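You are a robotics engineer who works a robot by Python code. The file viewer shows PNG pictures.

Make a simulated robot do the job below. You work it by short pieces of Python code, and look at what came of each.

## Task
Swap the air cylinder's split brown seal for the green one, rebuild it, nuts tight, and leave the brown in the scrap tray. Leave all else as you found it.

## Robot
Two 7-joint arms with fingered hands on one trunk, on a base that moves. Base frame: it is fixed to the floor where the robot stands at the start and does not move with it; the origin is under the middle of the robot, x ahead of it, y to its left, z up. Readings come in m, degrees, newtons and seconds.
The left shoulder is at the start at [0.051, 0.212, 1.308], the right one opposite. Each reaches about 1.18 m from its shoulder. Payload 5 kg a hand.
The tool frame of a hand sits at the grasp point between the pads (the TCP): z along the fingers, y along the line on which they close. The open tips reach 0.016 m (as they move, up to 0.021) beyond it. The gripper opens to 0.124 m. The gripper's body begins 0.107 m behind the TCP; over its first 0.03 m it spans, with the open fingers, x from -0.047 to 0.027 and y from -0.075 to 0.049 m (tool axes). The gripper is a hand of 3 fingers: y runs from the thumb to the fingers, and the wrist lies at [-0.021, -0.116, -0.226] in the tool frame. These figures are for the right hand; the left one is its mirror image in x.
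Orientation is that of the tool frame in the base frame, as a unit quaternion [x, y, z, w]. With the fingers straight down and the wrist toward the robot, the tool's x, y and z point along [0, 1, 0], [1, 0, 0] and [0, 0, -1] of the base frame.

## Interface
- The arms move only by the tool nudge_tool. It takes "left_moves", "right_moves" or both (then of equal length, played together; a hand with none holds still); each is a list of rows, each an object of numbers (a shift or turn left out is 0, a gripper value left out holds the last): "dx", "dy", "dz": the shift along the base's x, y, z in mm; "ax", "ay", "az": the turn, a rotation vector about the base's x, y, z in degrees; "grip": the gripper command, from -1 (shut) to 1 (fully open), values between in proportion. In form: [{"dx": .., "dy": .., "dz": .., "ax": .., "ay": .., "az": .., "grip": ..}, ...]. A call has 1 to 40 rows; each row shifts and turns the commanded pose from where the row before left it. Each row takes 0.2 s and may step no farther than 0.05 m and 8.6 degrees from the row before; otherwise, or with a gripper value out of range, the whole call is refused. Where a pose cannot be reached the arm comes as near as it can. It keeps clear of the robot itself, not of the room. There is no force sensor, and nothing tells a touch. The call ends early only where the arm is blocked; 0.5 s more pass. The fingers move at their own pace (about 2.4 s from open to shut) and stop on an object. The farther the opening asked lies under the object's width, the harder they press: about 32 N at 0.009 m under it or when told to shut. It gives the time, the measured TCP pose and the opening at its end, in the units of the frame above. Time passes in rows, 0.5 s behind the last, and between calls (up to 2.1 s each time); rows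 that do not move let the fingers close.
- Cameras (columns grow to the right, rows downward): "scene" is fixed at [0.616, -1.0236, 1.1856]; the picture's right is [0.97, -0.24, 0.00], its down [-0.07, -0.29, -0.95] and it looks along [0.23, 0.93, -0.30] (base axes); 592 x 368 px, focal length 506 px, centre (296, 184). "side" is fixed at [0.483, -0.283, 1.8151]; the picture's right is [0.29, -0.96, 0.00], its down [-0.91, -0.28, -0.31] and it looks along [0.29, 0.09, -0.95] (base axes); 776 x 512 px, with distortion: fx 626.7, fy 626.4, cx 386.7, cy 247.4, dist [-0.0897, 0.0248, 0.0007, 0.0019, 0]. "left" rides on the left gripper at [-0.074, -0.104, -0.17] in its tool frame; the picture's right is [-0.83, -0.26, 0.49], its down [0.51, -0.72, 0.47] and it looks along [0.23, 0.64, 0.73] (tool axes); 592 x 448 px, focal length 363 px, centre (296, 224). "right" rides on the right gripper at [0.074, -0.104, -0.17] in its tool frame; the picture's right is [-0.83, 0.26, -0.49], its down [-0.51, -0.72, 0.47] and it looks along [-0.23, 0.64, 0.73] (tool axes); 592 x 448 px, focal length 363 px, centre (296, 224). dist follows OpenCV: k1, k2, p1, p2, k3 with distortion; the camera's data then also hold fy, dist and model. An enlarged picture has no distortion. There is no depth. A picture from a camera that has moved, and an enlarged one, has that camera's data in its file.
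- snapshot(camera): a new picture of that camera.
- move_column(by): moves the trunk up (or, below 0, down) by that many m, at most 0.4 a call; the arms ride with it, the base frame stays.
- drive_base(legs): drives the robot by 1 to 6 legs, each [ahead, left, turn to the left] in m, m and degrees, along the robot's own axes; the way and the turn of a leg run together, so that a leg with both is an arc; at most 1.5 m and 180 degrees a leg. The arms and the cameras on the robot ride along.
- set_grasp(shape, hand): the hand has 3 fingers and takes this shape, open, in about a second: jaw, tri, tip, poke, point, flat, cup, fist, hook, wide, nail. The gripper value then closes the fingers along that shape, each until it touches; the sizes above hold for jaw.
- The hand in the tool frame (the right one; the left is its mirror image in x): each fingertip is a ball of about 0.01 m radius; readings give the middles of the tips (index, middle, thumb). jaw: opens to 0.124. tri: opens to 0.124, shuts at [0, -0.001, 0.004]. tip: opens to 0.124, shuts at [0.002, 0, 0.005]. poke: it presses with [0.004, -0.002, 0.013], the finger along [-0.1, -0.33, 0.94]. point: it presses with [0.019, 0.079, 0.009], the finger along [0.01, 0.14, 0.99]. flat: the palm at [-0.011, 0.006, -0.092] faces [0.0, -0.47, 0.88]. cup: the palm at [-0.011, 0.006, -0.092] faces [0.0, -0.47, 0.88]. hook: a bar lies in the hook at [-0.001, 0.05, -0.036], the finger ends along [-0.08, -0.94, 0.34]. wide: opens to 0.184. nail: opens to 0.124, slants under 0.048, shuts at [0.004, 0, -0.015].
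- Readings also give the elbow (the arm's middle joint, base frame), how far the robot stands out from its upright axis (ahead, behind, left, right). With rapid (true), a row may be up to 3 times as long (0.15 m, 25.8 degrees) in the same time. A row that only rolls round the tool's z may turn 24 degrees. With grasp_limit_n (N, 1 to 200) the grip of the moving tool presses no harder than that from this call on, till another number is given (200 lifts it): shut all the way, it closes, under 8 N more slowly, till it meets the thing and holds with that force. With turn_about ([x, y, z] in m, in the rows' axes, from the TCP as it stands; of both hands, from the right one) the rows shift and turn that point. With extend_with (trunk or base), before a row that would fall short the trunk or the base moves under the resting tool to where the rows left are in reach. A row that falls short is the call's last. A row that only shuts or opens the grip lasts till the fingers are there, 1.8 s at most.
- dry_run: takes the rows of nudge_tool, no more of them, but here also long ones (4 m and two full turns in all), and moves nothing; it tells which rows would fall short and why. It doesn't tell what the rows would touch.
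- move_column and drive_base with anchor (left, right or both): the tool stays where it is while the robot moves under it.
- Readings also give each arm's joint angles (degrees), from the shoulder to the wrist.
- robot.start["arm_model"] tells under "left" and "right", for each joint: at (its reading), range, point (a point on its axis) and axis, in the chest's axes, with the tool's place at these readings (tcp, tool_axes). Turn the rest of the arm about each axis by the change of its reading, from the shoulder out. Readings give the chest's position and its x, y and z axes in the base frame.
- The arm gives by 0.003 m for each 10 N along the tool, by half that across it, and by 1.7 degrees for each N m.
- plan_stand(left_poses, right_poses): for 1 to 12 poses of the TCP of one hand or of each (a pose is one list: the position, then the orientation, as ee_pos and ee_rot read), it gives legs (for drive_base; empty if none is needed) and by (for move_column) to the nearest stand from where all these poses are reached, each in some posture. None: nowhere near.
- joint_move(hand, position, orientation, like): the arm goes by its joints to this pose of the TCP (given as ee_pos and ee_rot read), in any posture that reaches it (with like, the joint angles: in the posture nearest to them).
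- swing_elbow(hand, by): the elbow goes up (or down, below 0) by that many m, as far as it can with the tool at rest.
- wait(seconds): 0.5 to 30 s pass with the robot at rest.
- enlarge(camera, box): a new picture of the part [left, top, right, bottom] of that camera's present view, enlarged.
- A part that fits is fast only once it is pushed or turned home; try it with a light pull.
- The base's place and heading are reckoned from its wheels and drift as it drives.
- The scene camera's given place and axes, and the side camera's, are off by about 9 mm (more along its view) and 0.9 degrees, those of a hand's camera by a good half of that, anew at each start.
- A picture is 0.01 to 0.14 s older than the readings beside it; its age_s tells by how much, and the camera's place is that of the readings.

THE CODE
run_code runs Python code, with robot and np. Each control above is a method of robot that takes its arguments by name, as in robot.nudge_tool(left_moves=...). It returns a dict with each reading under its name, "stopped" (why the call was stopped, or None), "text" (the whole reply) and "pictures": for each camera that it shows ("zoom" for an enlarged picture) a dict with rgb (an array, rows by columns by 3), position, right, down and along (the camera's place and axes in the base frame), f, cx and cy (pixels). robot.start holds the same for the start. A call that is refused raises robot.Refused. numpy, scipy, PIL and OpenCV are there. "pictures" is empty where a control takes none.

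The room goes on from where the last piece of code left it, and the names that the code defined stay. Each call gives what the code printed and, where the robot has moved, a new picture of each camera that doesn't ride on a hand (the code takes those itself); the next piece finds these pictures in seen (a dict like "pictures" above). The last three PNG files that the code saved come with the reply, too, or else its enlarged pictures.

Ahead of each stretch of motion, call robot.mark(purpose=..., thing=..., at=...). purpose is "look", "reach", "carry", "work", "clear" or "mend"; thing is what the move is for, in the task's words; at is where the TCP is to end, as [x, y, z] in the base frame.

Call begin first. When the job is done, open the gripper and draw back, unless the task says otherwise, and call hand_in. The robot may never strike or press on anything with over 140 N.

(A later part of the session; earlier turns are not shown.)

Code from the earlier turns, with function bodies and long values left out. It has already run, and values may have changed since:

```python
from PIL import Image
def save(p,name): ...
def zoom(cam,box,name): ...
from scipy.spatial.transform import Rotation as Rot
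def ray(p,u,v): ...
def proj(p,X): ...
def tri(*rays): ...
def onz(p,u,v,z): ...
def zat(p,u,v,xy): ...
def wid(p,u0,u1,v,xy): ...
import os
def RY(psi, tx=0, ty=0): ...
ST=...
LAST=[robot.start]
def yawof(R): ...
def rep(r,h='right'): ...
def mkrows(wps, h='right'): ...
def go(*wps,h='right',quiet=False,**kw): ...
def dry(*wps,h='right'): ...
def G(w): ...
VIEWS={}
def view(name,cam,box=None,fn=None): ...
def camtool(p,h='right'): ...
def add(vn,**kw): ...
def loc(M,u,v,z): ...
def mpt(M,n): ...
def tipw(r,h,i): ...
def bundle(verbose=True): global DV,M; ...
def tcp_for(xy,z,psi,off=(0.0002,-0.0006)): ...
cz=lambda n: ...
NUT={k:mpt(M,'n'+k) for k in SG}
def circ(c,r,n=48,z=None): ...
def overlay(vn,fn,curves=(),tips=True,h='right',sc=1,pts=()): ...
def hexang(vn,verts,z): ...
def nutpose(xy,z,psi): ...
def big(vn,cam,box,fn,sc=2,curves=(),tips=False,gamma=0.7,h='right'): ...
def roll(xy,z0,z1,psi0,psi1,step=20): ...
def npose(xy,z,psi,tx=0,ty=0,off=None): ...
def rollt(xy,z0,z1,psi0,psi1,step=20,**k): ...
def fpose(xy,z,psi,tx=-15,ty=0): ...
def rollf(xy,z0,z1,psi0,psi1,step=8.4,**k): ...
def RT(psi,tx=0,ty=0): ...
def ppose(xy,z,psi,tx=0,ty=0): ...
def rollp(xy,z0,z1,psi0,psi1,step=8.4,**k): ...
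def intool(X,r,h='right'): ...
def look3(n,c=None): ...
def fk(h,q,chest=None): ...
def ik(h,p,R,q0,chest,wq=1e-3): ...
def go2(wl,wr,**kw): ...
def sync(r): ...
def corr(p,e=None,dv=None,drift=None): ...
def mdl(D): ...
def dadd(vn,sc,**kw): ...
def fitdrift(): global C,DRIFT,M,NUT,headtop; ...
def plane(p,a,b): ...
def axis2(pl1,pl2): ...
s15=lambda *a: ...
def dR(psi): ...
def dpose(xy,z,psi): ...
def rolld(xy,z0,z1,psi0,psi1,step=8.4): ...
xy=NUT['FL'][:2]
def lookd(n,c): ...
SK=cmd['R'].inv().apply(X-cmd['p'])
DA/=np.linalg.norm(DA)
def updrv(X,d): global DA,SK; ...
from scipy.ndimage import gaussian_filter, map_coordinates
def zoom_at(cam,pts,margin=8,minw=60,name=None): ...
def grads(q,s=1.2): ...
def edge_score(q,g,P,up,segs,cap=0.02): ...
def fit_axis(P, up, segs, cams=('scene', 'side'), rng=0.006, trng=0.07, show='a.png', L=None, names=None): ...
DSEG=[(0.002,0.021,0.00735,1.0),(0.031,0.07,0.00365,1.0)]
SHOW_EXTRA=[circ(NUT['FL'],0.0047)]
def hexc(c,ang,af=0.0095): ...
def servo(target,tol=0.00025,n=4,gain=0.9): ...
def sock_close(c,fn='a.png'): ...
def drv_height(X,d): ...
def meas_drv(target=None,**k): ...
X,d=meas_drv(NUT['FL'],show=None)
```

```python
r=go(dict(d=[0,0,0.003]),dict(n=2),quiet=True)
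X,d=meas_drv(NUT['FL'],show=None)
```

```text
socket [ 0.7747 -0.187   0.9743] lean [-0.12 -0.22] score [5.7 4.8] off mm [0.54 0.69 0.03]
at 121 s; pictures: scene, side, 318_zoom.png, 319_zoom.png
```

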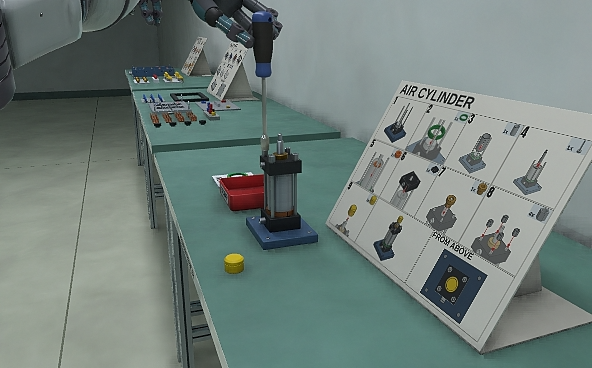

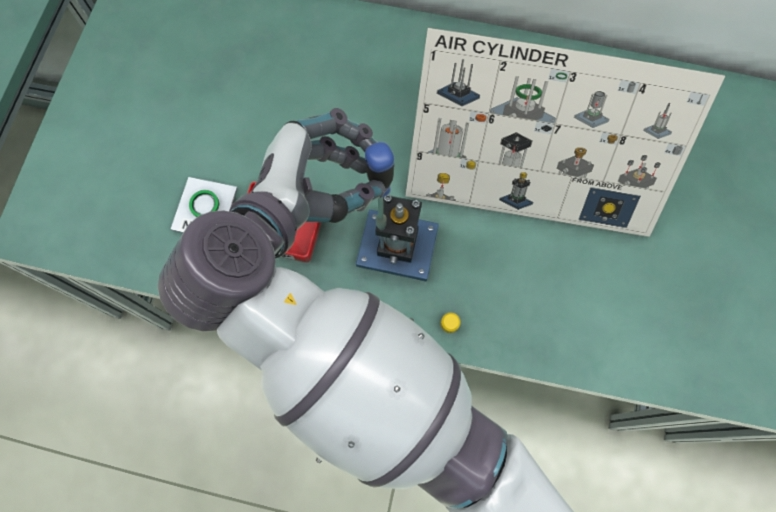

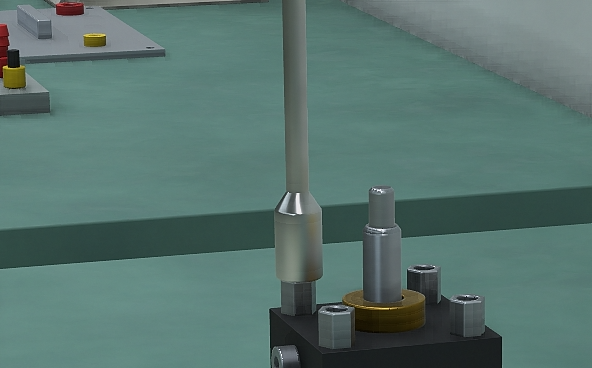

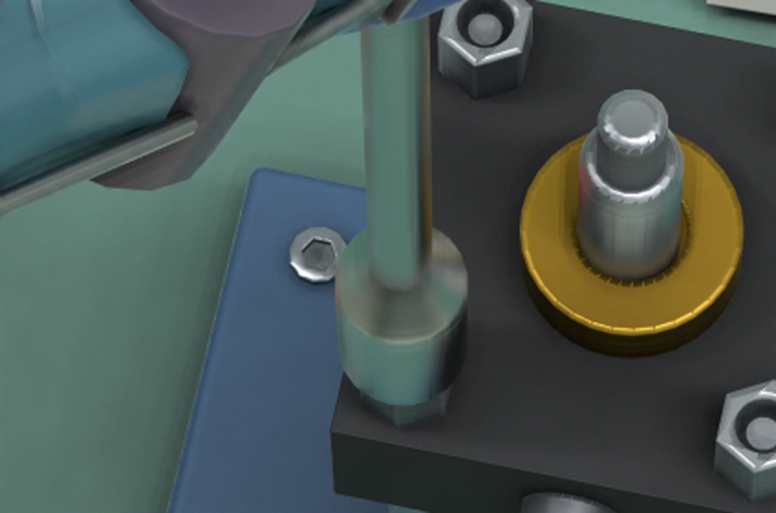

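```python
r=go(dict(d=[0,0,0.0015]),dict(n=2),quiet=True)
X,d=meas_drv(NUT['FL'],show=None)
if X[2]-NUT['FL'][2]>0.0002:
    for i in range(3):
        e=(NUT['FL']-X)
        if np.linalg.norm(e[:2])<0.0002: break
        go(dict(d=[e[0],e[1],0]),dict(n=2),quiet=True); X,d=meas_drv(NUT['FL'],show=None)
sock_close(NUT['FL'])
```

```text
socket [ 0.7802 -0.1896  0.9755] lean [-1.79  0.46] score [5.7 5. ] off mm [ 6.   -1.85  1.23]
socket [ 0.7745 -0.1874  0.9741] lean [-0.52  0.7 ] score [3.2 3.3] off mm [ 0.38  0.27 -0.17]
socket [ 0.7685 -0.1904  0.9743] lean [-2.44 -0.37] score [2.9 3.4] off mm [-5.65 -2.67  0.03]
socket [ 0.7788 -0.1863  0.9747] lean [4.04 2.94] score [3.3 3.4] off mm [4.66 1.46 0.43]
at 124 s; pictures: scene, side, a.png
```

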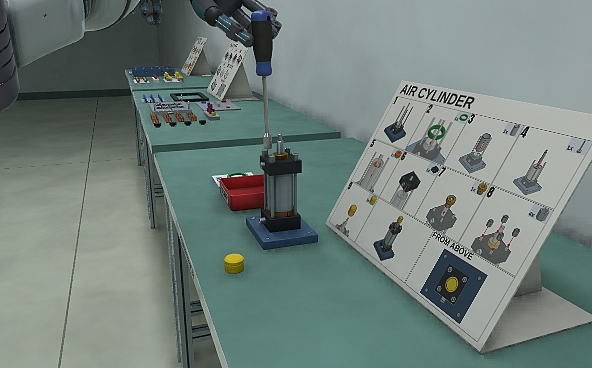

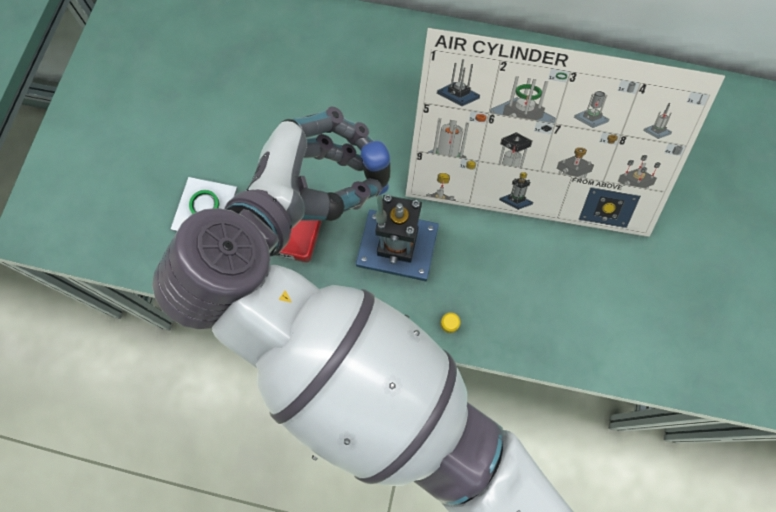

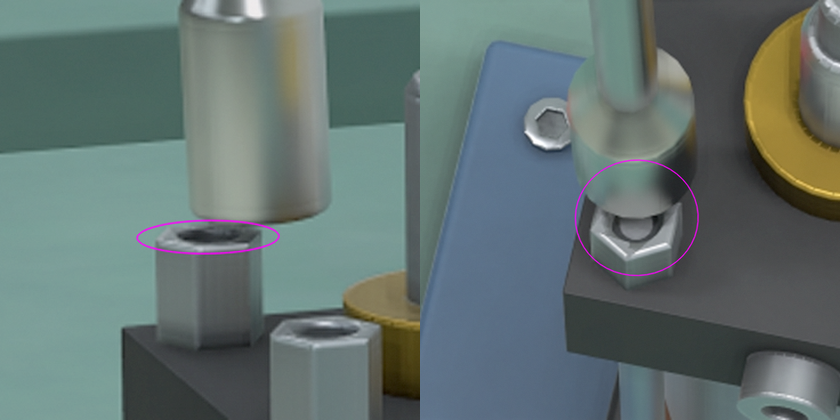

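```python
def fit_axis(P,up,segs,cams=('scene','side'),rng=0.012,trng=0.09,show='a.png',L=None,names=None):
    P=np.array(P,float); up=np.array(up,float); L=L or max(s[1] for s in segs); pls=[]; ims=[]; scs=[]
    for j,cam in enumerate(cams):
        vn=names[j] if names else zoom_at(cam,[P+up*(min(s[0] for s in segs)-0.014),P+up*L],margin=10); q=cz(vn)
        n=np.cross(up,P-q['position']); n/=np.linalg.norm(n); a=b=0
        # sample the edge strength once on a grid (along, across), then search on that grid
        g=grads(q); ss=np.concatenate([np.linspace(s[0],s[1],24) for s in segs]); tt=np.arange(-rng-0.04,rng+0.04,0.00005)
        G3=P+ss[:,None,None]*up+tt[None,:,None]*n; uv=proj(q,G3.reshape(-1,3)); t=np.diff(proj(q,[P,P+up*L]),axis=0)[0]; t/=np.linalg.norm(t); co=[uv[:,1],uv[:,0]]
        m=np.sqrt(sum((map_coordinates(g[0][k],co,order=1)*t[1]-map_coordinates(g[1][k],co,order=1)*t[0])**2 for k in range(3))).reshape(len(ss),-1)
        m=np.sqrt(np.minimum(m,0.06)/0.02); rr=np.repeat([s[2] for s in segs],24); ww=np.repeat([s[3] for s in segs],24)/24
        A=np.arange(-rng,rng,0.00005); best=(-1,0,0)
        for b in np.arange(-trng,trng+1e-9,0.002):
            sc=0
            for sg in(-1,1):
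                idx=np.round((A[None,:]+(b*ss+sg*rr)[:,None]-tt[0])/0.00005).astype(int); sc=sc+ww@np.take_along_axis(m,np.clip(idx,0,len(tt)-1),1)
            i=np.argmax(sc); best=max(best,(sc[i],A[i],b))
        _,a,b=best
        P1=P+a*n; nn=np.cross(P1-q['position'],up+b*n); pls.append((q['position'],nn/np.linalg.norm(nn))); ims.append(vn); scs.append(round(float(best[0]),2))
    N=np.array([p[1] for p in pls]); d=np.linalg.svd(N)[2][-1]; d*=np.sign(d@up)
    X=np.linalg.lstsq(np.vstack([N,up]),np.r_[[p[1]@p[0] for p in pls],up@P],rcond=None)[0]
    global FITVIEWS; FITVIEWS=ims
    if show: show_fit(X,d,segs,show)
    return X,d,scs
def show_fit(X,d,segs,fn='a.png'):
    tiles=[]
    for vn in FITVIEWS:
        q=cz(vn); n=np.cross(d,X-q['position']); n/=np.linalg.norm(n)
        cu=[np.array([X+s0*d+sg*rr*n,X+s1*d+sg*rr*n]) for s0,s1,rr,_ in segs for sg in(-1,1)]+[circ(X,segs[0][2])]+SHOW_EXTRA
        VIEWS['_s']=dict(VIEWS[vn],rgb=(255*(VIEWS[vn]['rgb']/255.)**0.8).astype('uint8')); overlay('_s','_t.png',cu,tips=False); im=Image.open('_t.png'); w,h=im.size
        tiles.append(np.asarray(im.crop((int(w/2-h*0.45),0,int(w/2+h*0.45),h)).resize((378,420),Image.LANCZOS)))
    os.remove('_t.png'); Image.fromarray(np.hstack(tiles)).save(fn)
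def meas_drv(target=None,show='a.png',upd=True,**k):
    global SK,DA,DSC
    cmd=ST['right']; P=cmd['p']+cmd['R'].apply(SK); up=-cmd['R'].apply(DA)
    X,d,DSC=fit_axis(P,up,DSEG,show=None,**k); X=drv_height(X,d)
    if show: show_fit(X,d,DSEG,show)
    print('socket',X,'lean',np.degrees(d[:2]).round(2),'score',DSC,'' if target is None else f'off mm {((X-target)*1000).round(2)}')
    if upd and min(DSC)>4: SK=cmd['R'].inv().apply(X-cmd['p']); DA=cmd['R'].inv().apply(-d)
    return X,d
X,d=meas_drv(NUT['FL']); print(SK,DA); rep(LAST[0])
top=X+d*0.218
vn=zoom_at('scene',[top+[0,0,0.02],top-[0,0,0.06]],minw=50,name='hs'); overlay('hs','b.png',[np.array([top,top+d*0.02])],tips=False)
vn=zoom_at('side',[top+[0,0,0.02],top-[0,0,0.06]],minw=120,name='hd'); overlay('hd','c.png',[np.array([top,top+d*0.02])],tips=False)
```

```text
socket [ 0.7799 -0.1857  0.9764] lean [-1.77  0.51] score [5.62, 3.45] off mm [5.8  2.02 2.13]
[0.1377 0.0039 0.1234] [0.7974 0.0021 0.6035]
t=123.8 pos=[ 0.7632 -0.1725  1.1597] err_mm=[ 1.5453 -1.0179 -0.7254] yaw=35.0 roterr=[0.13 0.14 0.01] w=0.021 stopped=None
   tips [[7.7, 17.1, 3.9], [-16.3, 23.9, 4.1], [0.6, -19.1, 2.9]]
at 124 s; pictures: a.png, b.png, c.png
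```

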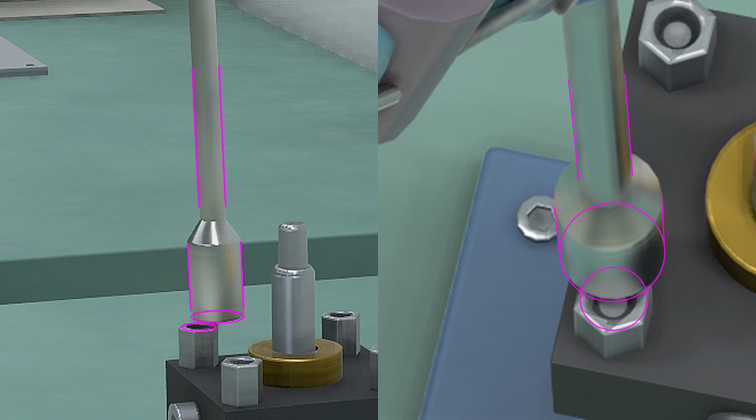

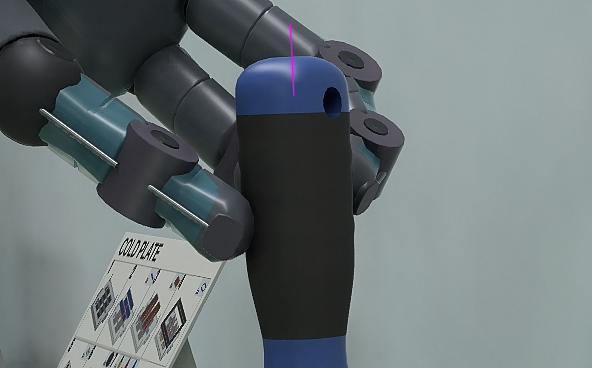

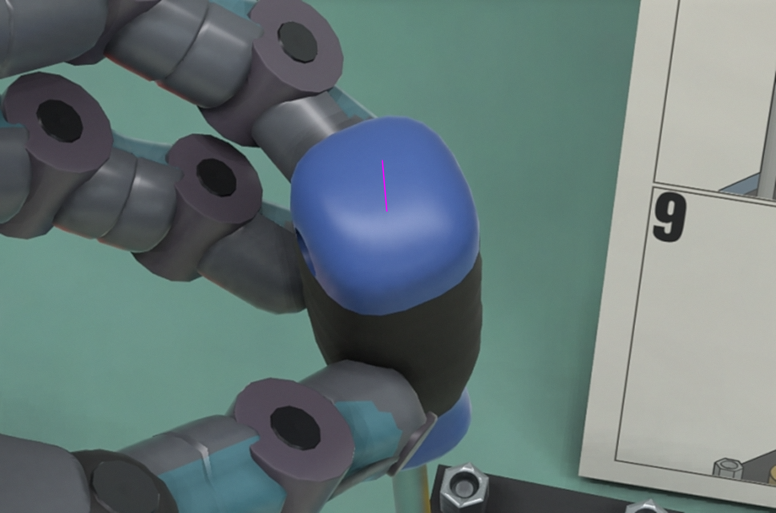

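```python
def meas_drv(target=None,show='a.png',upd=True,**k):
    global SK,DA,DSC
    cmd=ST['right']; P=cmd['p']+cmd['R'].apply(SK); up=-cmd['R'].apply(DA)
    X,d,DSC=fit_axis(P,up,DSEG,show=None,**k); X=drv_height(X,d)
    X,d,DSC=fit_axis(X,d,DSEG,show=None,names=FITVIEWS,rng=0.003,trng=0.03); X=drv_height(X,d)
    if show: show_fit(X,d,DSEG,show)
    print('socket',X,'lean',np.degrees(d[:2]).round(2),'score',DSC,'' if target is None else f'off mm {((X-target)*1000).round(2)}')
    if upd and min(DSC)>4: SK=cmd['R'].inv().apply(X-cmd['p']); DA=cmd['R'].inv().apply(-d)
    return X,d
X,d=meas_drv(NUT['FL'])
assert min(DSC)>4
r=go(dict(**dpose(xy,0.9765,35),g=-1,n=2),dict(n=2),grasp_limit_n=14)
X,d=meas_drv(NUT['FL'])
```

```text
socket [ 0.7799 -0.1858  0.9764] lean [-1.74  0.64] score [5.6, 4.82] off mm [5.78 1.9  2.13]
t=125.1 pos=[ 0.7631 -0.1772  1.1598] err_mm=[ 1.6125 -1.7362 -1.3455] yaw=35.1 roterr=[-0.15 -0.    0.1 ] w=0.0215 stopped=None
   tips [[8.6, 17.0, 5.0], [-15.6, 23.2, 4.1], [-0.3, -20.3, 4.2]]
socket [ 0.774  -0.1892  0.9764] lean [-0.13  0.56] score [5.81, 5.15] off mm [-0.18 -1.51  2.13]
at 125 s; pictures: scene, side, a.png
```

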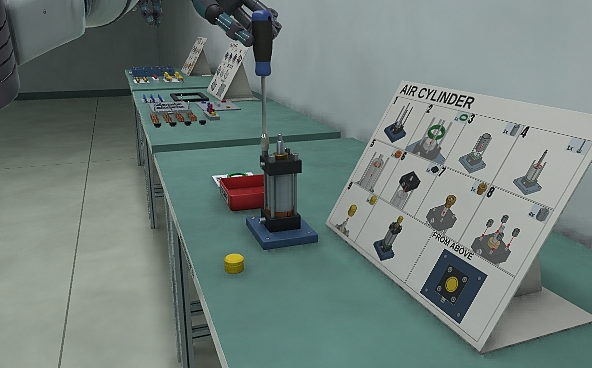

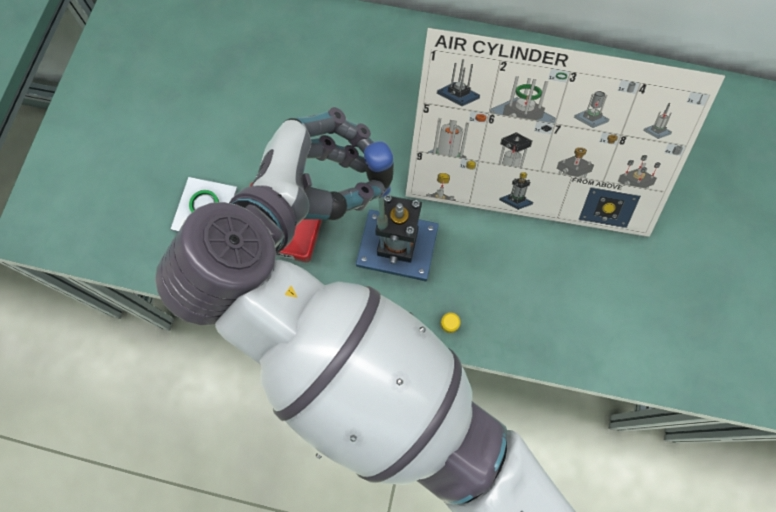

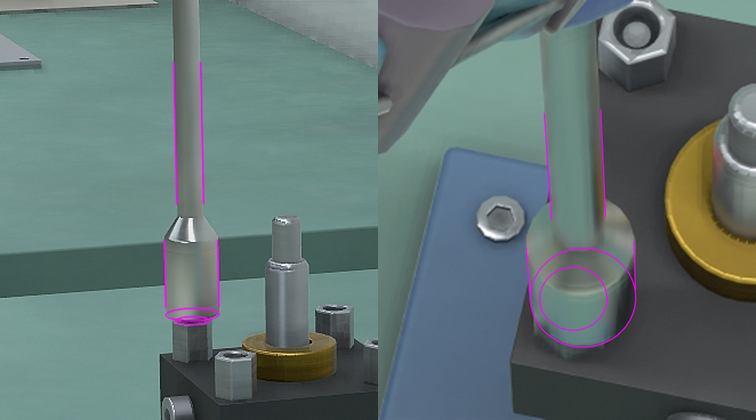

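```python
def rot_about(P,az):
    cmd=ST['right']; Rz=Rot.from_euler('z',az,degrees=True); return dict(p=P+Rz.apply(cmd['p']-P),R=Rz*cmd['R'])
w=rot_about(X,2); e=NUT['FL']-X
r=go(dict(p=w['p']+[e[0],e[1],-0.0009],R=w['R']),dict(n=1),quiet=True)
X,d=meas_drv(NUT['FL'])
for i in range(3):
    e=NUT['FL']-X
    if min(DSC)<4 or np.linalg.norm(e[:2])<0.00022 or e[2]>-0.0002: break
    go(dict(d=[e[0],e[1],min(0,e[2]+0.0007)]),dict(n=1),quiet=True); X,d=meas_drv(NUT['FL'])
```

```text
socket [ 0.7724 -0.1892  0.9758] lean [0.35 0.75] score [5.71, 4.87] off mm [-1.75 -1.46  1.54]
socket [ 0.778  -0.1907  0.9757] lean [-0.73  1.78] score [5.63, 5.84] off mm [ 3.85 -3.01  1.42]
socket [ 0.7727 -0.1866  0.9748] lean [-0.2   1.51] score [5.69, 4.52] off mm [-1.43  1.06  0.55]
socket [ 0.7735 -0.1864  0.9745] lean [-0.35  1.32] score [5.71, 4.58] off mm [-0.68  1.28  0.21]
at 128 s; pictures: scene, side, a.png
```

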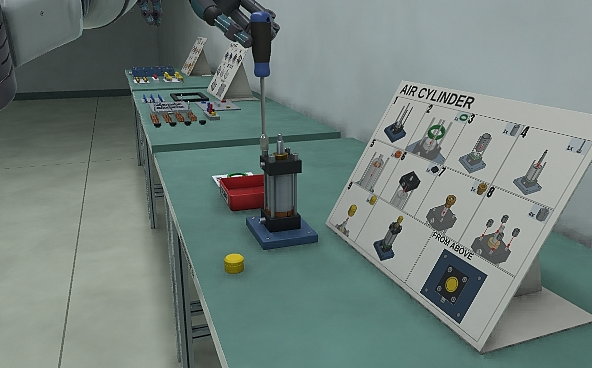

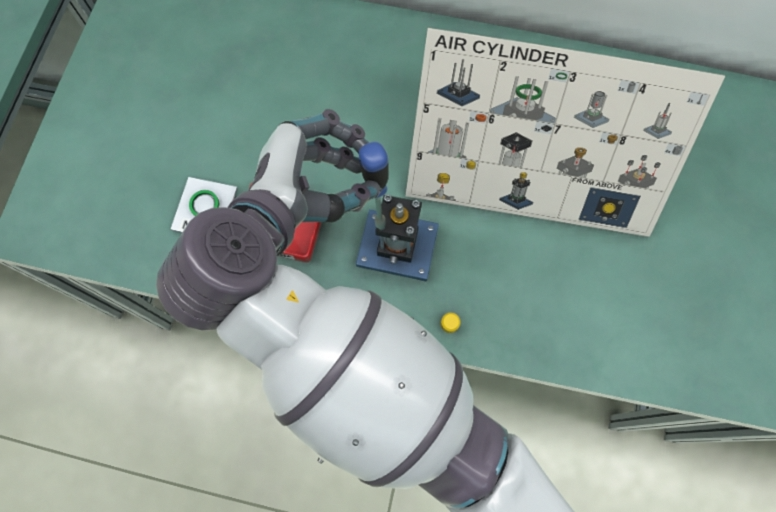

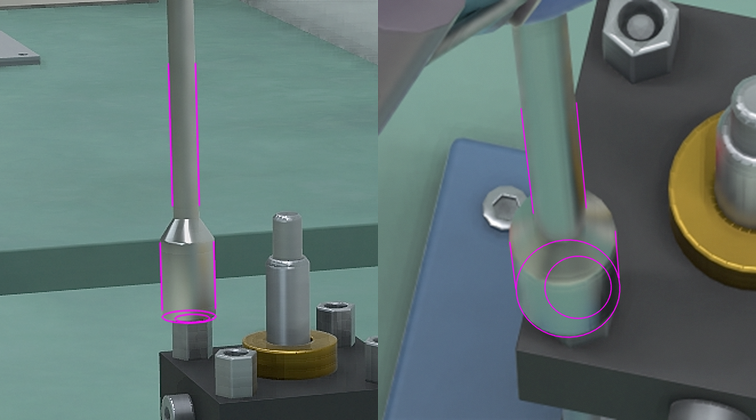

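```python
def U(a): return np.array([np.cos(np.radians(a)),np.sin(np.radians(a)),0])
def lpose(P,psi,lean=0,udir=0):
    R=Rot.from_rotvec(np.cross([0,0,1],U(udir))*np.radians(lean))*dR(psi); return dict(p=np.array(P)-R.apply(SK),R=R)
N=NUT['FL']; ud=41
wp=[dict(d=[0,0,0.003]),dict(**lpose(N+U(ud)*0.004+[0,0,0.003],37,14,ud),w=5),dict(n=1)]
r=go(*wp)
X,d=meas_drv(N); print('e,delta',(X-N)@U(ud)*1000,(X-N)@U(ud+90)*1000)
```

```text
t=128.9 pos=[ 0.7993 -0.1465  1.1563] err_mm=[ 0.2046 -1.928  -0.458 ] yaw=36.6 roterr=[ 0.13 -0.26 -0.26] w=0.0231 stopped=None
   tips [[8.8, 17.2, 5.1], [-15.6, 23.2, 4.1], [-0.3, -19.4, 3.7]]
socket [ 0.7793 -0.1852  0.9763] lean [9.48 8.84] score [5.58, 5.35] off mm [5.19 2.54 1.99]
e,delta 5.585091611568563 -1.487472538364463
at 129 s; pictures: scene, side, a.png
```

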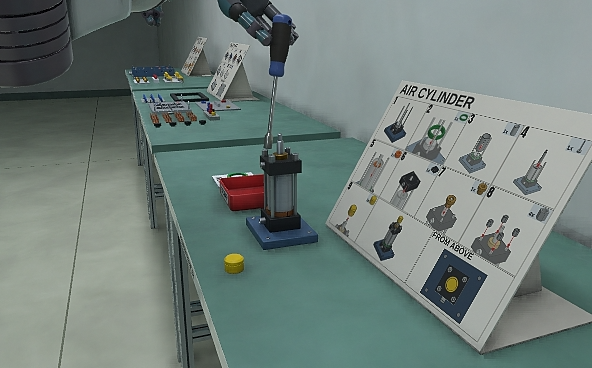

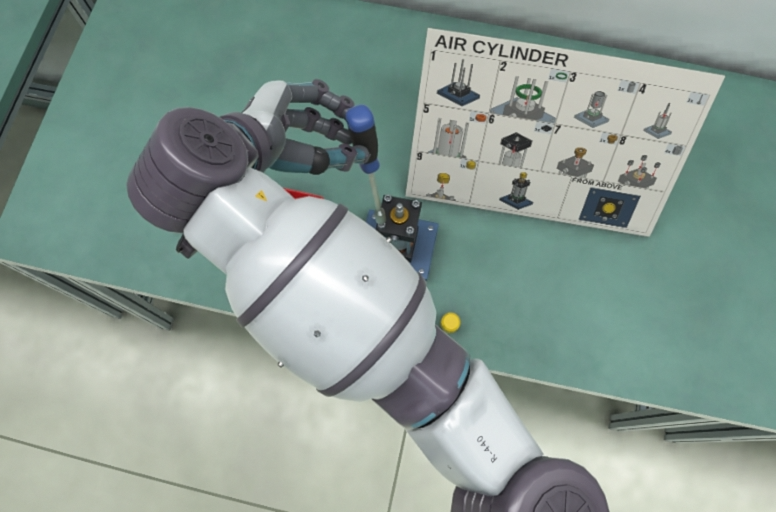

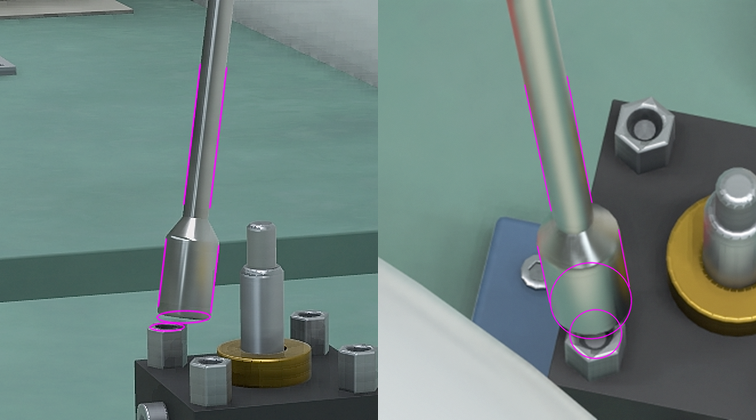

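```python
e=N+U(ud)*0.0045+[0,0,-0.0005]-X
r=go(dict(d=e,n=2),dict(d=-U(ud)*0.0065,n=4),dict(n=1))
X,d=meas_drv(N,upd=False); print('e,delta',(X-N)@U(ud)*1000,(X-N)@U(ud+90)*1000)
sock_close(N,'b.png')
```

```text
t=130.3 pos=[ 0.7942 -0.1493  1.1534] err_mm=[ 1.805  -0.8744 -0.8717] yaw=37.0 roterr=[ 0.24 -0.33  0.08] w=0.023 stopped=None
   tips [[8.8, 17.2, 5.1], [-15.0, 24.0, 2.9], [0.7, -20.3, 3.1]]
socket [ 0.7773 -0.1856  0.9741] lean [8.47 7.81] score [5.53, 5.27] off mm [ 3.19  2.08 -0.19]
e,delta 3.7697425618857703 -0.5247754245876215
at 130 s; pictures: scene, side, a.png, b.png
```

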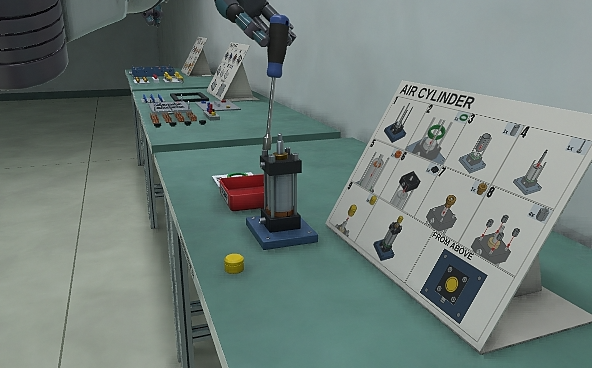

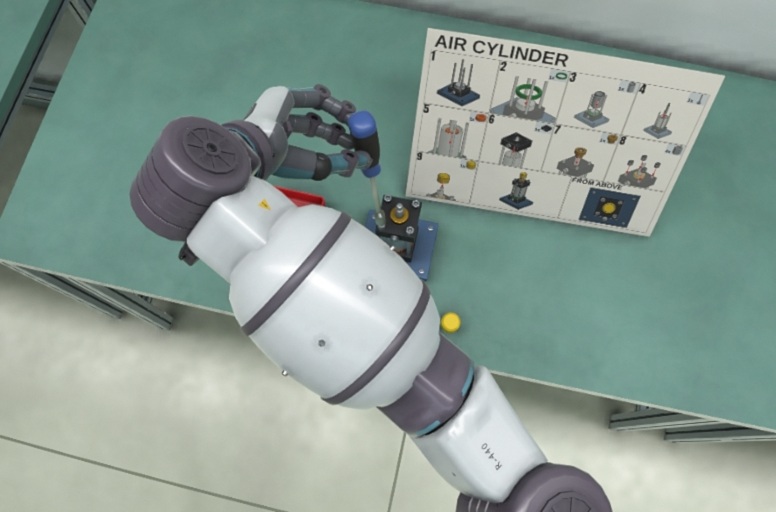

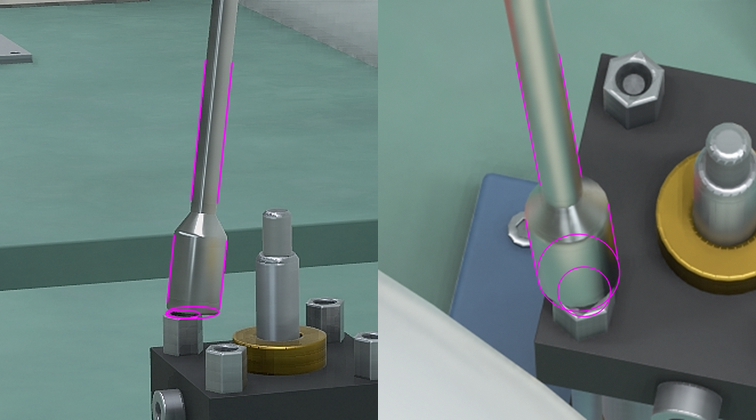

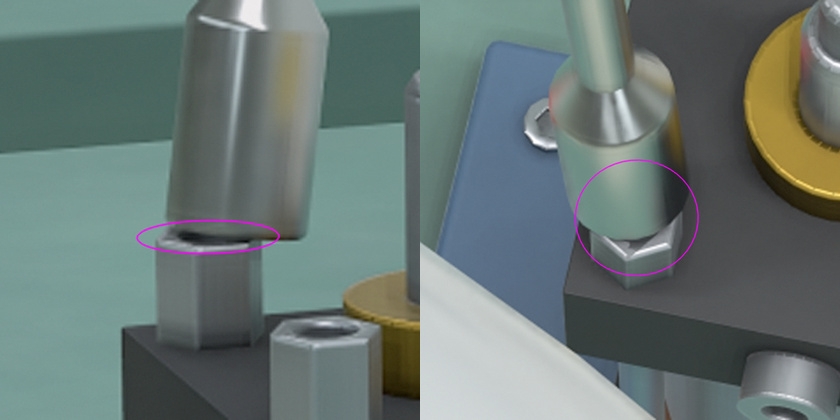

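```python
for i in range(3):
    go(dict(d=[0,0,0.0004]),quiet=True)
    X,d=meas_drv(N,upd=False); ee=(X-N)@U(ud)*1000; print('e,delta',ee,(X-N)@U(ud+90)*1000)
    if ee<2.5: break
sock_close(N,'b.png')
```

```text
socket [ 0.7773 -0.1856  0.9741] lean [8.28 7.46] score [5.51, 5.35] off mm [ 3.15  2.12 -0.2 ]
e,delta 3.7661429003616553 -0.46383317179431416
socket [ 0.7773 -0.1856  0.9742] lean [8.31 7.6 ] score [5.53, 5.27] off mm [ 3.16  2.11 -0.11]
e,delta 3.7682795003425027 -0.4803497104928007
socket [ 0.7742 -0.1877  0.9748] lean [9.35 8.13] score [5.62, 5.37] off mm [0.06 0.06 0.52]
e,delta 0.08163649094295963 0.0038196272065296553
at 132 s; pictures: scene, side, a.png, b.png
```

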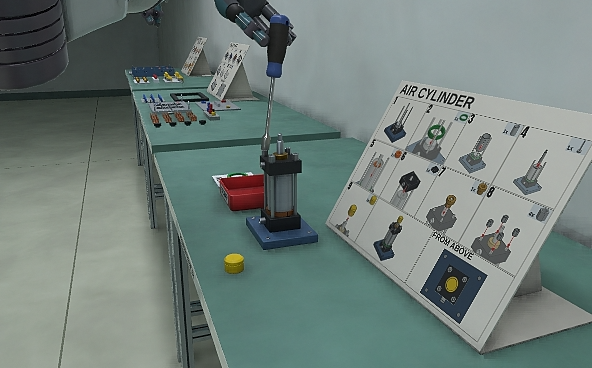

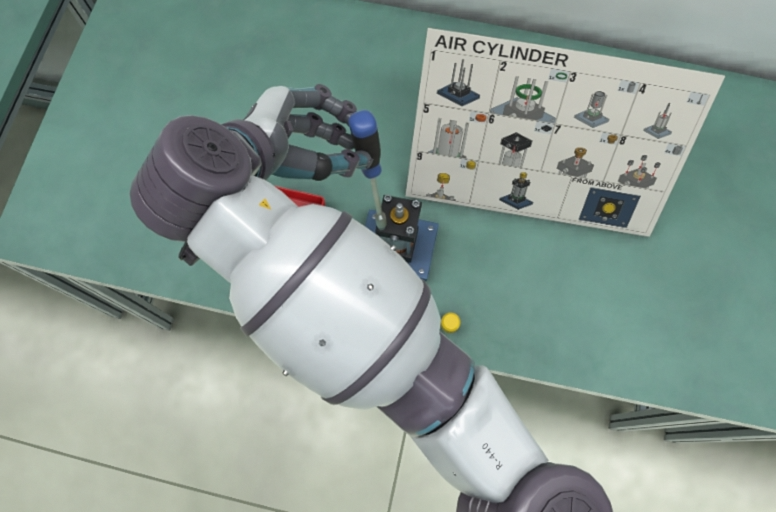

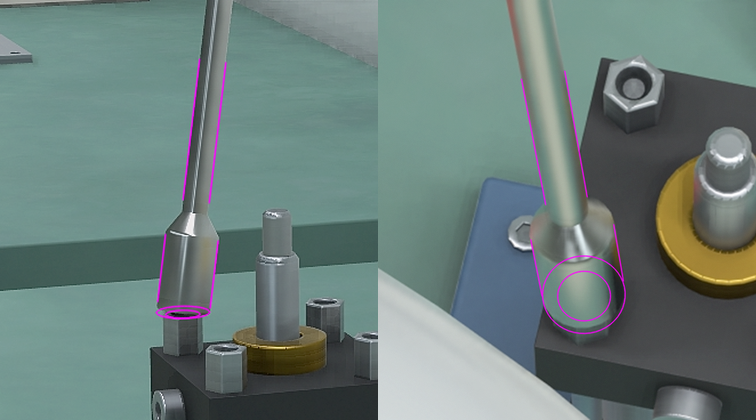

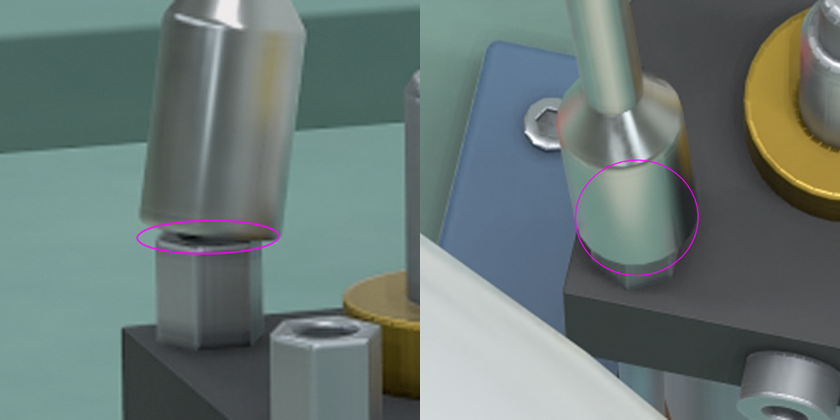

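```python
cmd=ST['right']; SK=cmd['R'].inv().apply(X-cmd['p']); DA=cmd['R'].inv().apply(-d)
def stand_up(N,X,d,psi,z_end=-0.004):
    lean=np.degrees(np.arccos(d[2])); udir=np.degrees(np.arctan2(d[1],d[0])); n=5
    return [dict(d=[0,0,-0.0018])]+[dict(**lpose([X[0],X[1],X[2]-0.0018+(N[2]+z_end-X[2]+0.0018)*((i+1)/n)**2],psi,lean*(1-(i+1)/n),udir)) for i in range(n)]
r=go(*stand_up(N,X,d,37))
X,d=meas_drv(N,upd=False); sock_close(N,'b.png')
```

```text
t=133.4 pos=[ 0.7625 -0.1765  1.1564] err_mm=[ 0.2932 -1.8246  1.1931] yaw=37.1 roterr=[ 0.04 -0.32 -0.01] w=0.0232 stopped=None
   tips [[7.9, 18.0, 4.7], [-15.4, 24.5, 3.9], [-0.7, -20.5, 2.9]]
socket [ 0.7741 -0.1876  0.9736] lean [-0.2   0.17] score [5.71, 4.63] off mm [-0.09  0.12 -0.7 ]
at 133 s; pictures: scene, side, a.png, b.png
```

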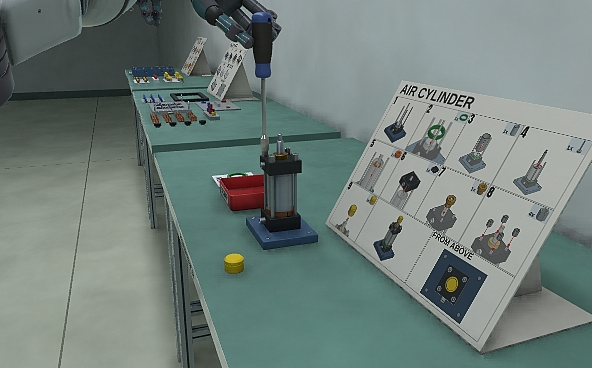

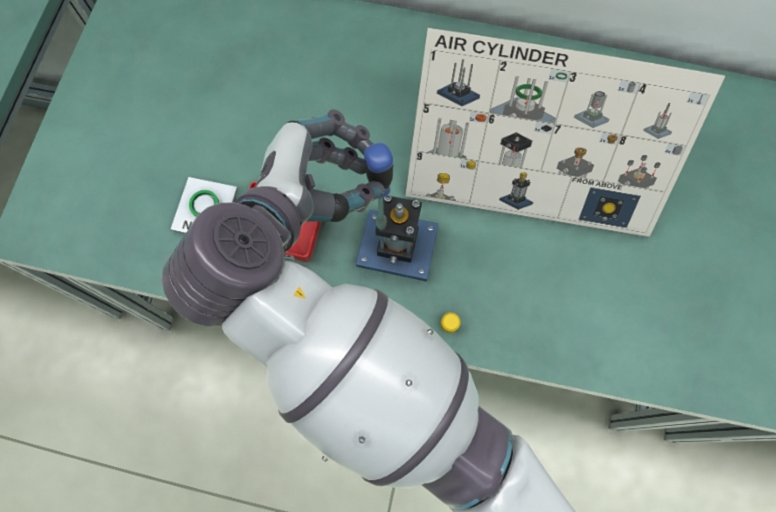

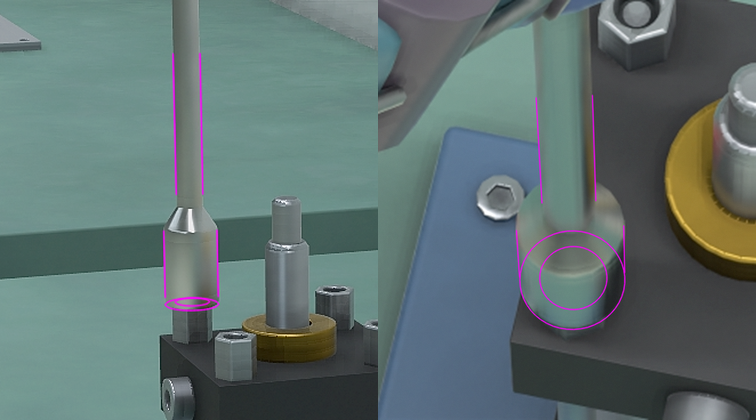

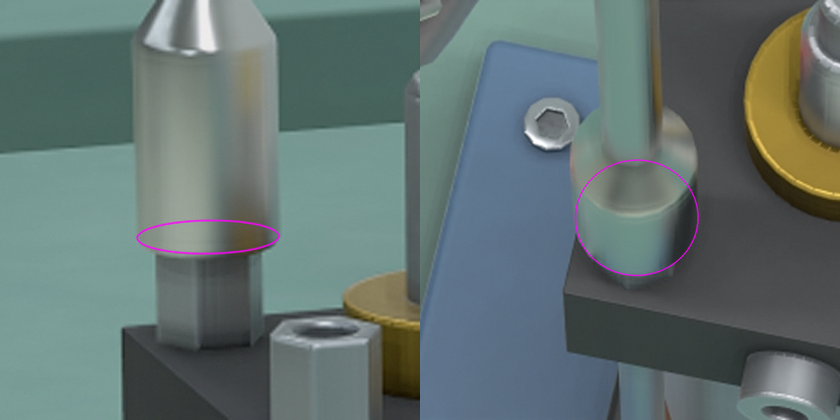

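```python
xyd=N[:2]
r=go(*rolld(xyd,0.9703,0.969,37,47,5))
X,d=meas_drv(N,upd=False)
if X[2]>N[2]-0.002:
    r=go(*rolld(xyd,0.969,0.968,47,27,5))
    X,d=meas_drv(N,upd=False)
sock_close(N,'b.png')
```

```text
t=134.3 pos=[ 0.7605 -0.1766  1.1555] err_mm=[0.4241 0.4125 1.5647] yaw=46.9 roterr=[-0.02 -0.38 -0.21] w=0.0236 stopped=None
   tips [[8.3, 15.5, 3.8], [-15.5, 25.8, 4.6], [0.0, -17.7, 1.3]]
socket [ 0.774  -0.1875  0.9733] lean [ 0.18 -0.3 ] score [5.65, 4.66] off mm [-0.1   0.2  -0.97]
t=135.6 pos=[ 0.7654 -0.1747  1.1509] err_mm=[ 0.8159 -1.8545 -2.0353] yaw=27.2 roterr=[-0.02  0.13  0.16] w=0.02 stopped=None
   tips [[7.9, 14.2, 3.6], [-13.7, 24.2, 4.5], [-0.2, -16.2, 2.5]]
socket [ 0.774  -0.1875  0.9678] lean [ 1.24 -0.83] score [5.57, 4.46] off mm [-0.17  0.22 -6.47]
at 136 s; pictures: scene, side, a.png, b.png
```

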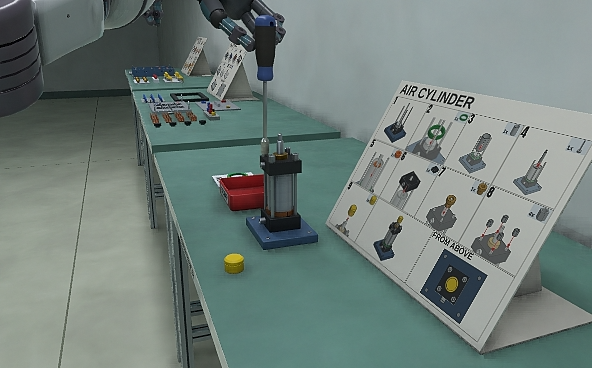

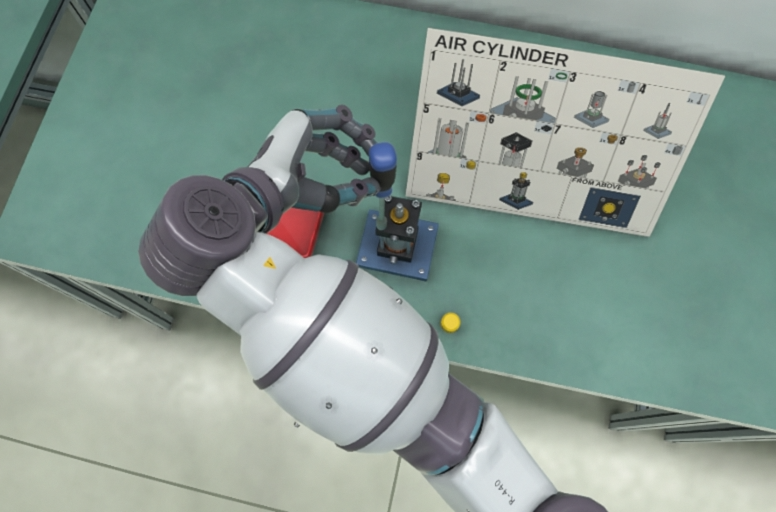

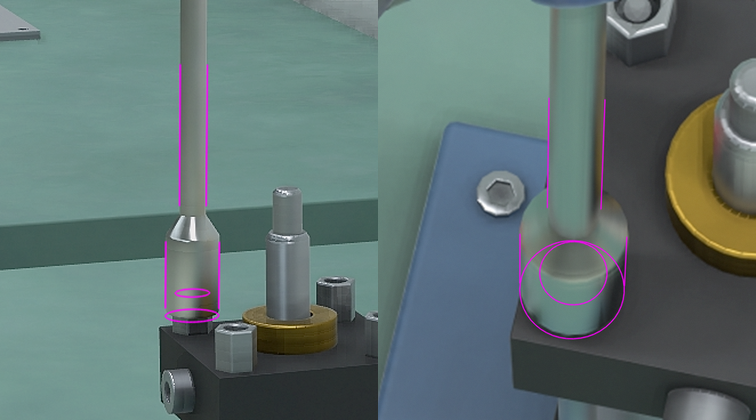

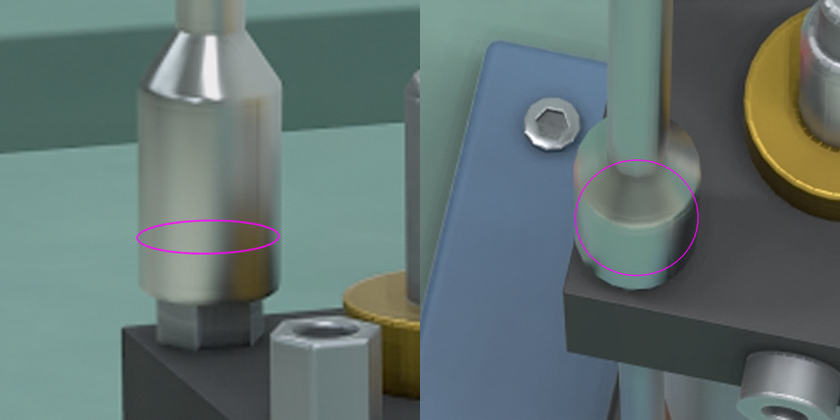

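```python
r=go(dict(d=[-0.002,0.0015,-0.0045],n=2),dict(g=G(0.06)))
X,d=meas_drv(N,upd=False)
ZG=1.158
for s in(1,-1):
    rows=mkrows([dict(p=[N[0],N[1],ZG],R=RY(20),v=1000,w=90)])[0]+[dict(az=s*15) for i in range(18)]
    print(robot.dry_run(right_moves=rows)['text'].split('\n')[0][:200])
```

```text
t=137.1 pos=[ 0.7643 -0.1714  1.1479] err_mm=[ 1.7159 -0.0545 -0.5353] yaw=27.0 roterr=[-0.11 -0.   -0.08] w=0.0575 stopped=None
   tips [[9.2, 38.8, 4.9], [-14.5, 40.8, 5.3], [-1.1, -41.0, 4.4]]
socket [ 0.7741 -0.1876  0.9628] lean [ 0.1  -0.09] score [5.64, 4.02] off mm [ -0.03   0.06 -11.47]
right hand would fall short: row 14, 15, 16, 17, 18, 19 (row 14: joint 6, 7 at its end (1 is at the shoulder); short by 0.001 m and 7.0 degrees; another posture of the arm reaches the last pose; with 
right hand would fall short: row 13, 14, 15, 16, 17, 18, 19 (row 13: joint 3, 7 at its end (1 is at the shoulder); short by 0.001 m and 14.0 degrees; another posture of the arm reaches the last pose;
at 138 s; pictures: scene, side, a.png
```

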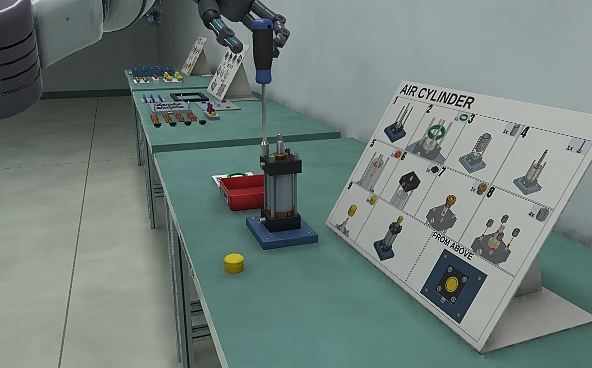

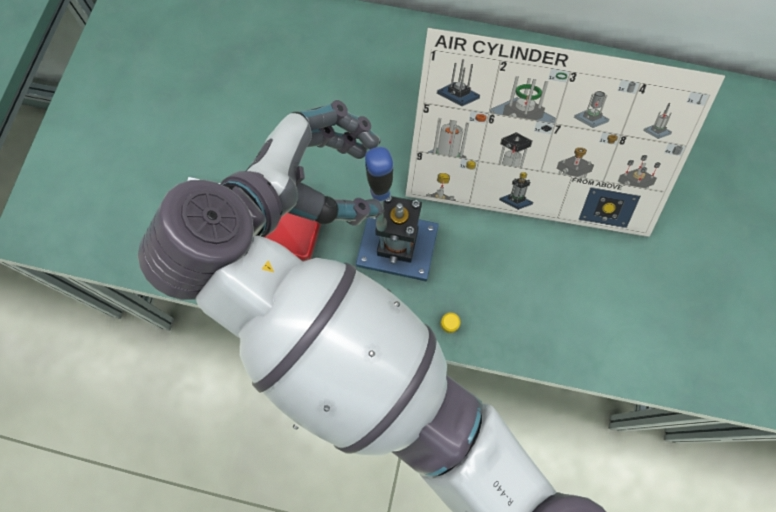

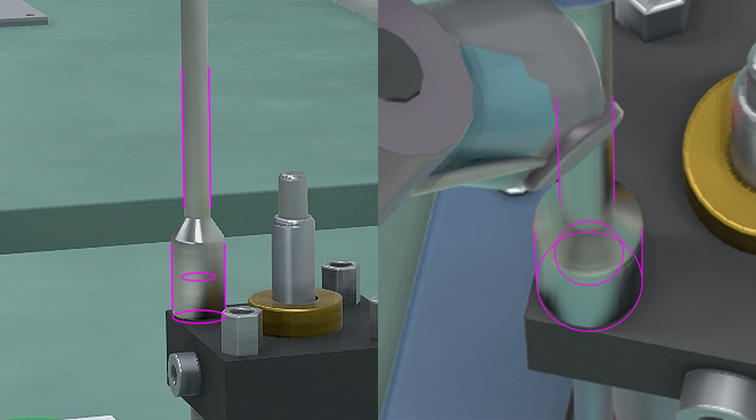

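```python
robot.mark(purpose='reach',thing='nut driver',at=[N[0],N[1],1.162])
r=robot.set_grasp(shape='tri',hand='right'); ST['right']['g']=1; rep(r)
r=go(dict(p=[N[0],N[1],1.162],R=RY(10),g=G(0.05)),dict(n=2))
vn=zoom_at('scene',[[N[0],N[1],1.21],[N[0],N[1],1.11]],minw=50,name='hs'); overlay('hs','a.png',[np.array([[N[0],N[1],1.1],[N[0],N[1],1.2]])])
big('hh','right',[205,180,405,380],'b.png',sc=1,tips=True)
```

```text
t=139.3 pos=[ 0.7643 -0.1714  1.1479] err_mm=[ 1.7159 -0.0545 -0.5353] yaw=27.1 roterr=[-0.07 -0.14 -0.02] w=0.1186 stopped=None
   tips [[11.9, 71.2, 3.8], [-12.9, 71.0, 4.1], [-0.4, -72.1, 1.8]]
t=141.4 pos=[ 0.7764 -0.189   1.1612] err_mm=[ 2.2538 -1.2873 -0.8   ] yaw=9.8 roterr=[ 0.09 -0.07 -0.18] w=0.0495 stopped=None
   tips [[11.7, 34.7, 5.1], [-12.7, 35.0, 4.8], [0.1, -34.6, 2.1]]
at 141 s; pictures: scene, side, a.png, b.png
```

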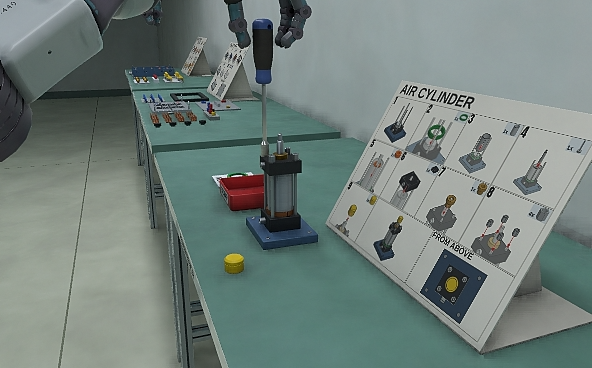

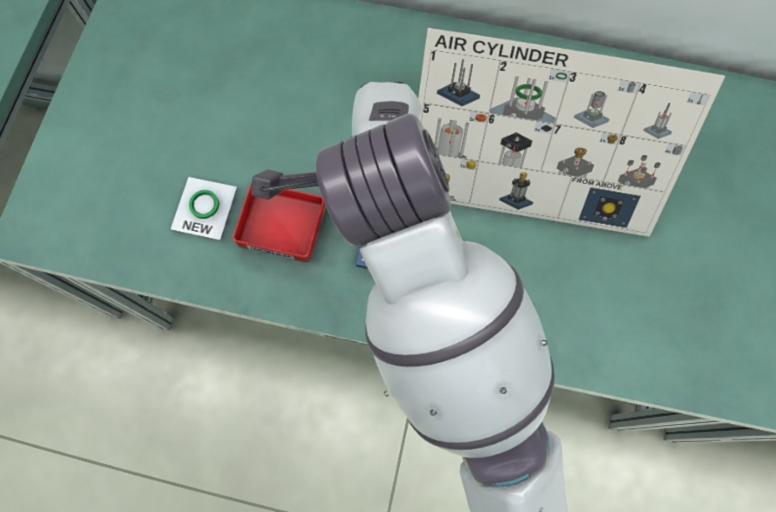

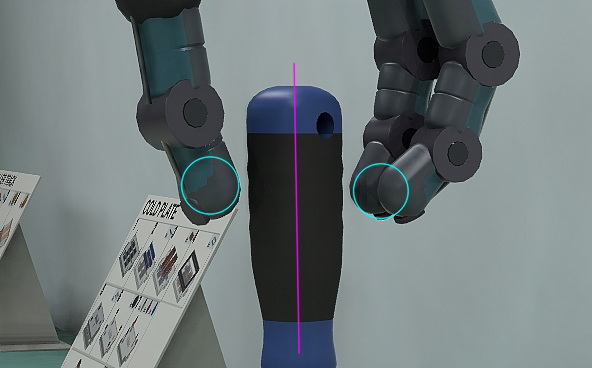

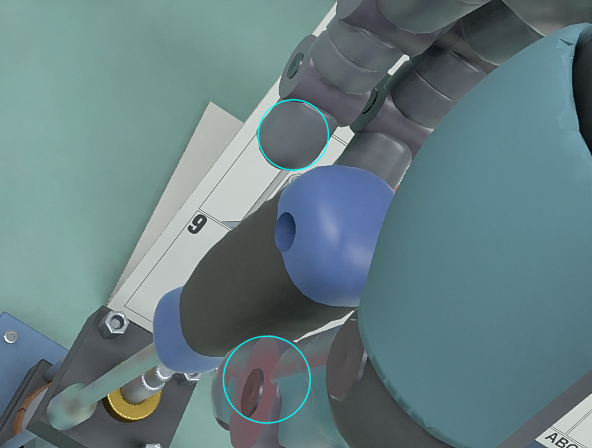

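```python
HB=np.array([-0.0003,0.0015,0])
def vpose(xy,z,psi): R=RY(psi); return dict(p=np.r_[xy[:2],z]-R.apply(HB),R=R)
def rollv(xy,z0,z1,psi0,psi1,step=20):
    n=int(np.ceil(abs(psi1-psi0)/step-1e-6))
    return [dict(**vpose(xy,z0+(z1-z0)*(i+1)/n,psi0+(psi1-psi0)*(i+1)/n),w=24) for i in range(n)]
xyv=N[:2]+[-0.0015,0.001]
robot.mark(purpose='work',thing='front-left nut',at=[N[0],N[1],1.162])
r=go(vpose(xyv,1.162,10),dict(g=-1),dict(n=2),grasp_limit_n=200)
r=go(*rollv(xyv,1.162,1.162,10,80,10))
def look_handle(N):
    vn=zoom_at('scene',[[N[0],N[1],1.21],[N[0],N[1],0.96]],minw=50,name='hs'); 
    im=Image.fromarray((255*(VIEWS['hs']['rgb']/255.)**0.75).astype('uint8')); w,h=im.size; a=np.asarray(im.crop((w//2-100,0,w//2+100,h)).resize((244,448)))
    view('hh','right',[205,190,405,400]); b=(255*(VIEWS['hh']['rgb']/255.)**0.75).astype('uint8')
    Image.fromarray(np.hstack([a,b])).save('a.png')
look_handle(N)
```

```text
t=143.5 pos=[ 0.773  -0.1879  1.1599] err_mm=[ 1.8831 -1.2223 -2.1   ] yaw=9.8 roterr=[ 0.01 -0.16 -0.18] w=0.0247 stopped=None
   tips [[13.0, 21.4, 5.3], [-13.0, 21.3, 4.0], [-0.6, -23.4, 2.7]]
t=145.5 pos=[ 0.7745 -0.1896  1.1603] err_mm=[ 2.4097 -1.4622 -1.7   ] yaw=80.0 roterr=[0.   0.   0.02] w=0.022 stopped=None
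   tips [[12.7, 19.9, 4.9], [-13.0, 21.3, 4.0], [-2.9, -21.3, 3.0]]
at 146 s; pictures: scene, side, a.png
```

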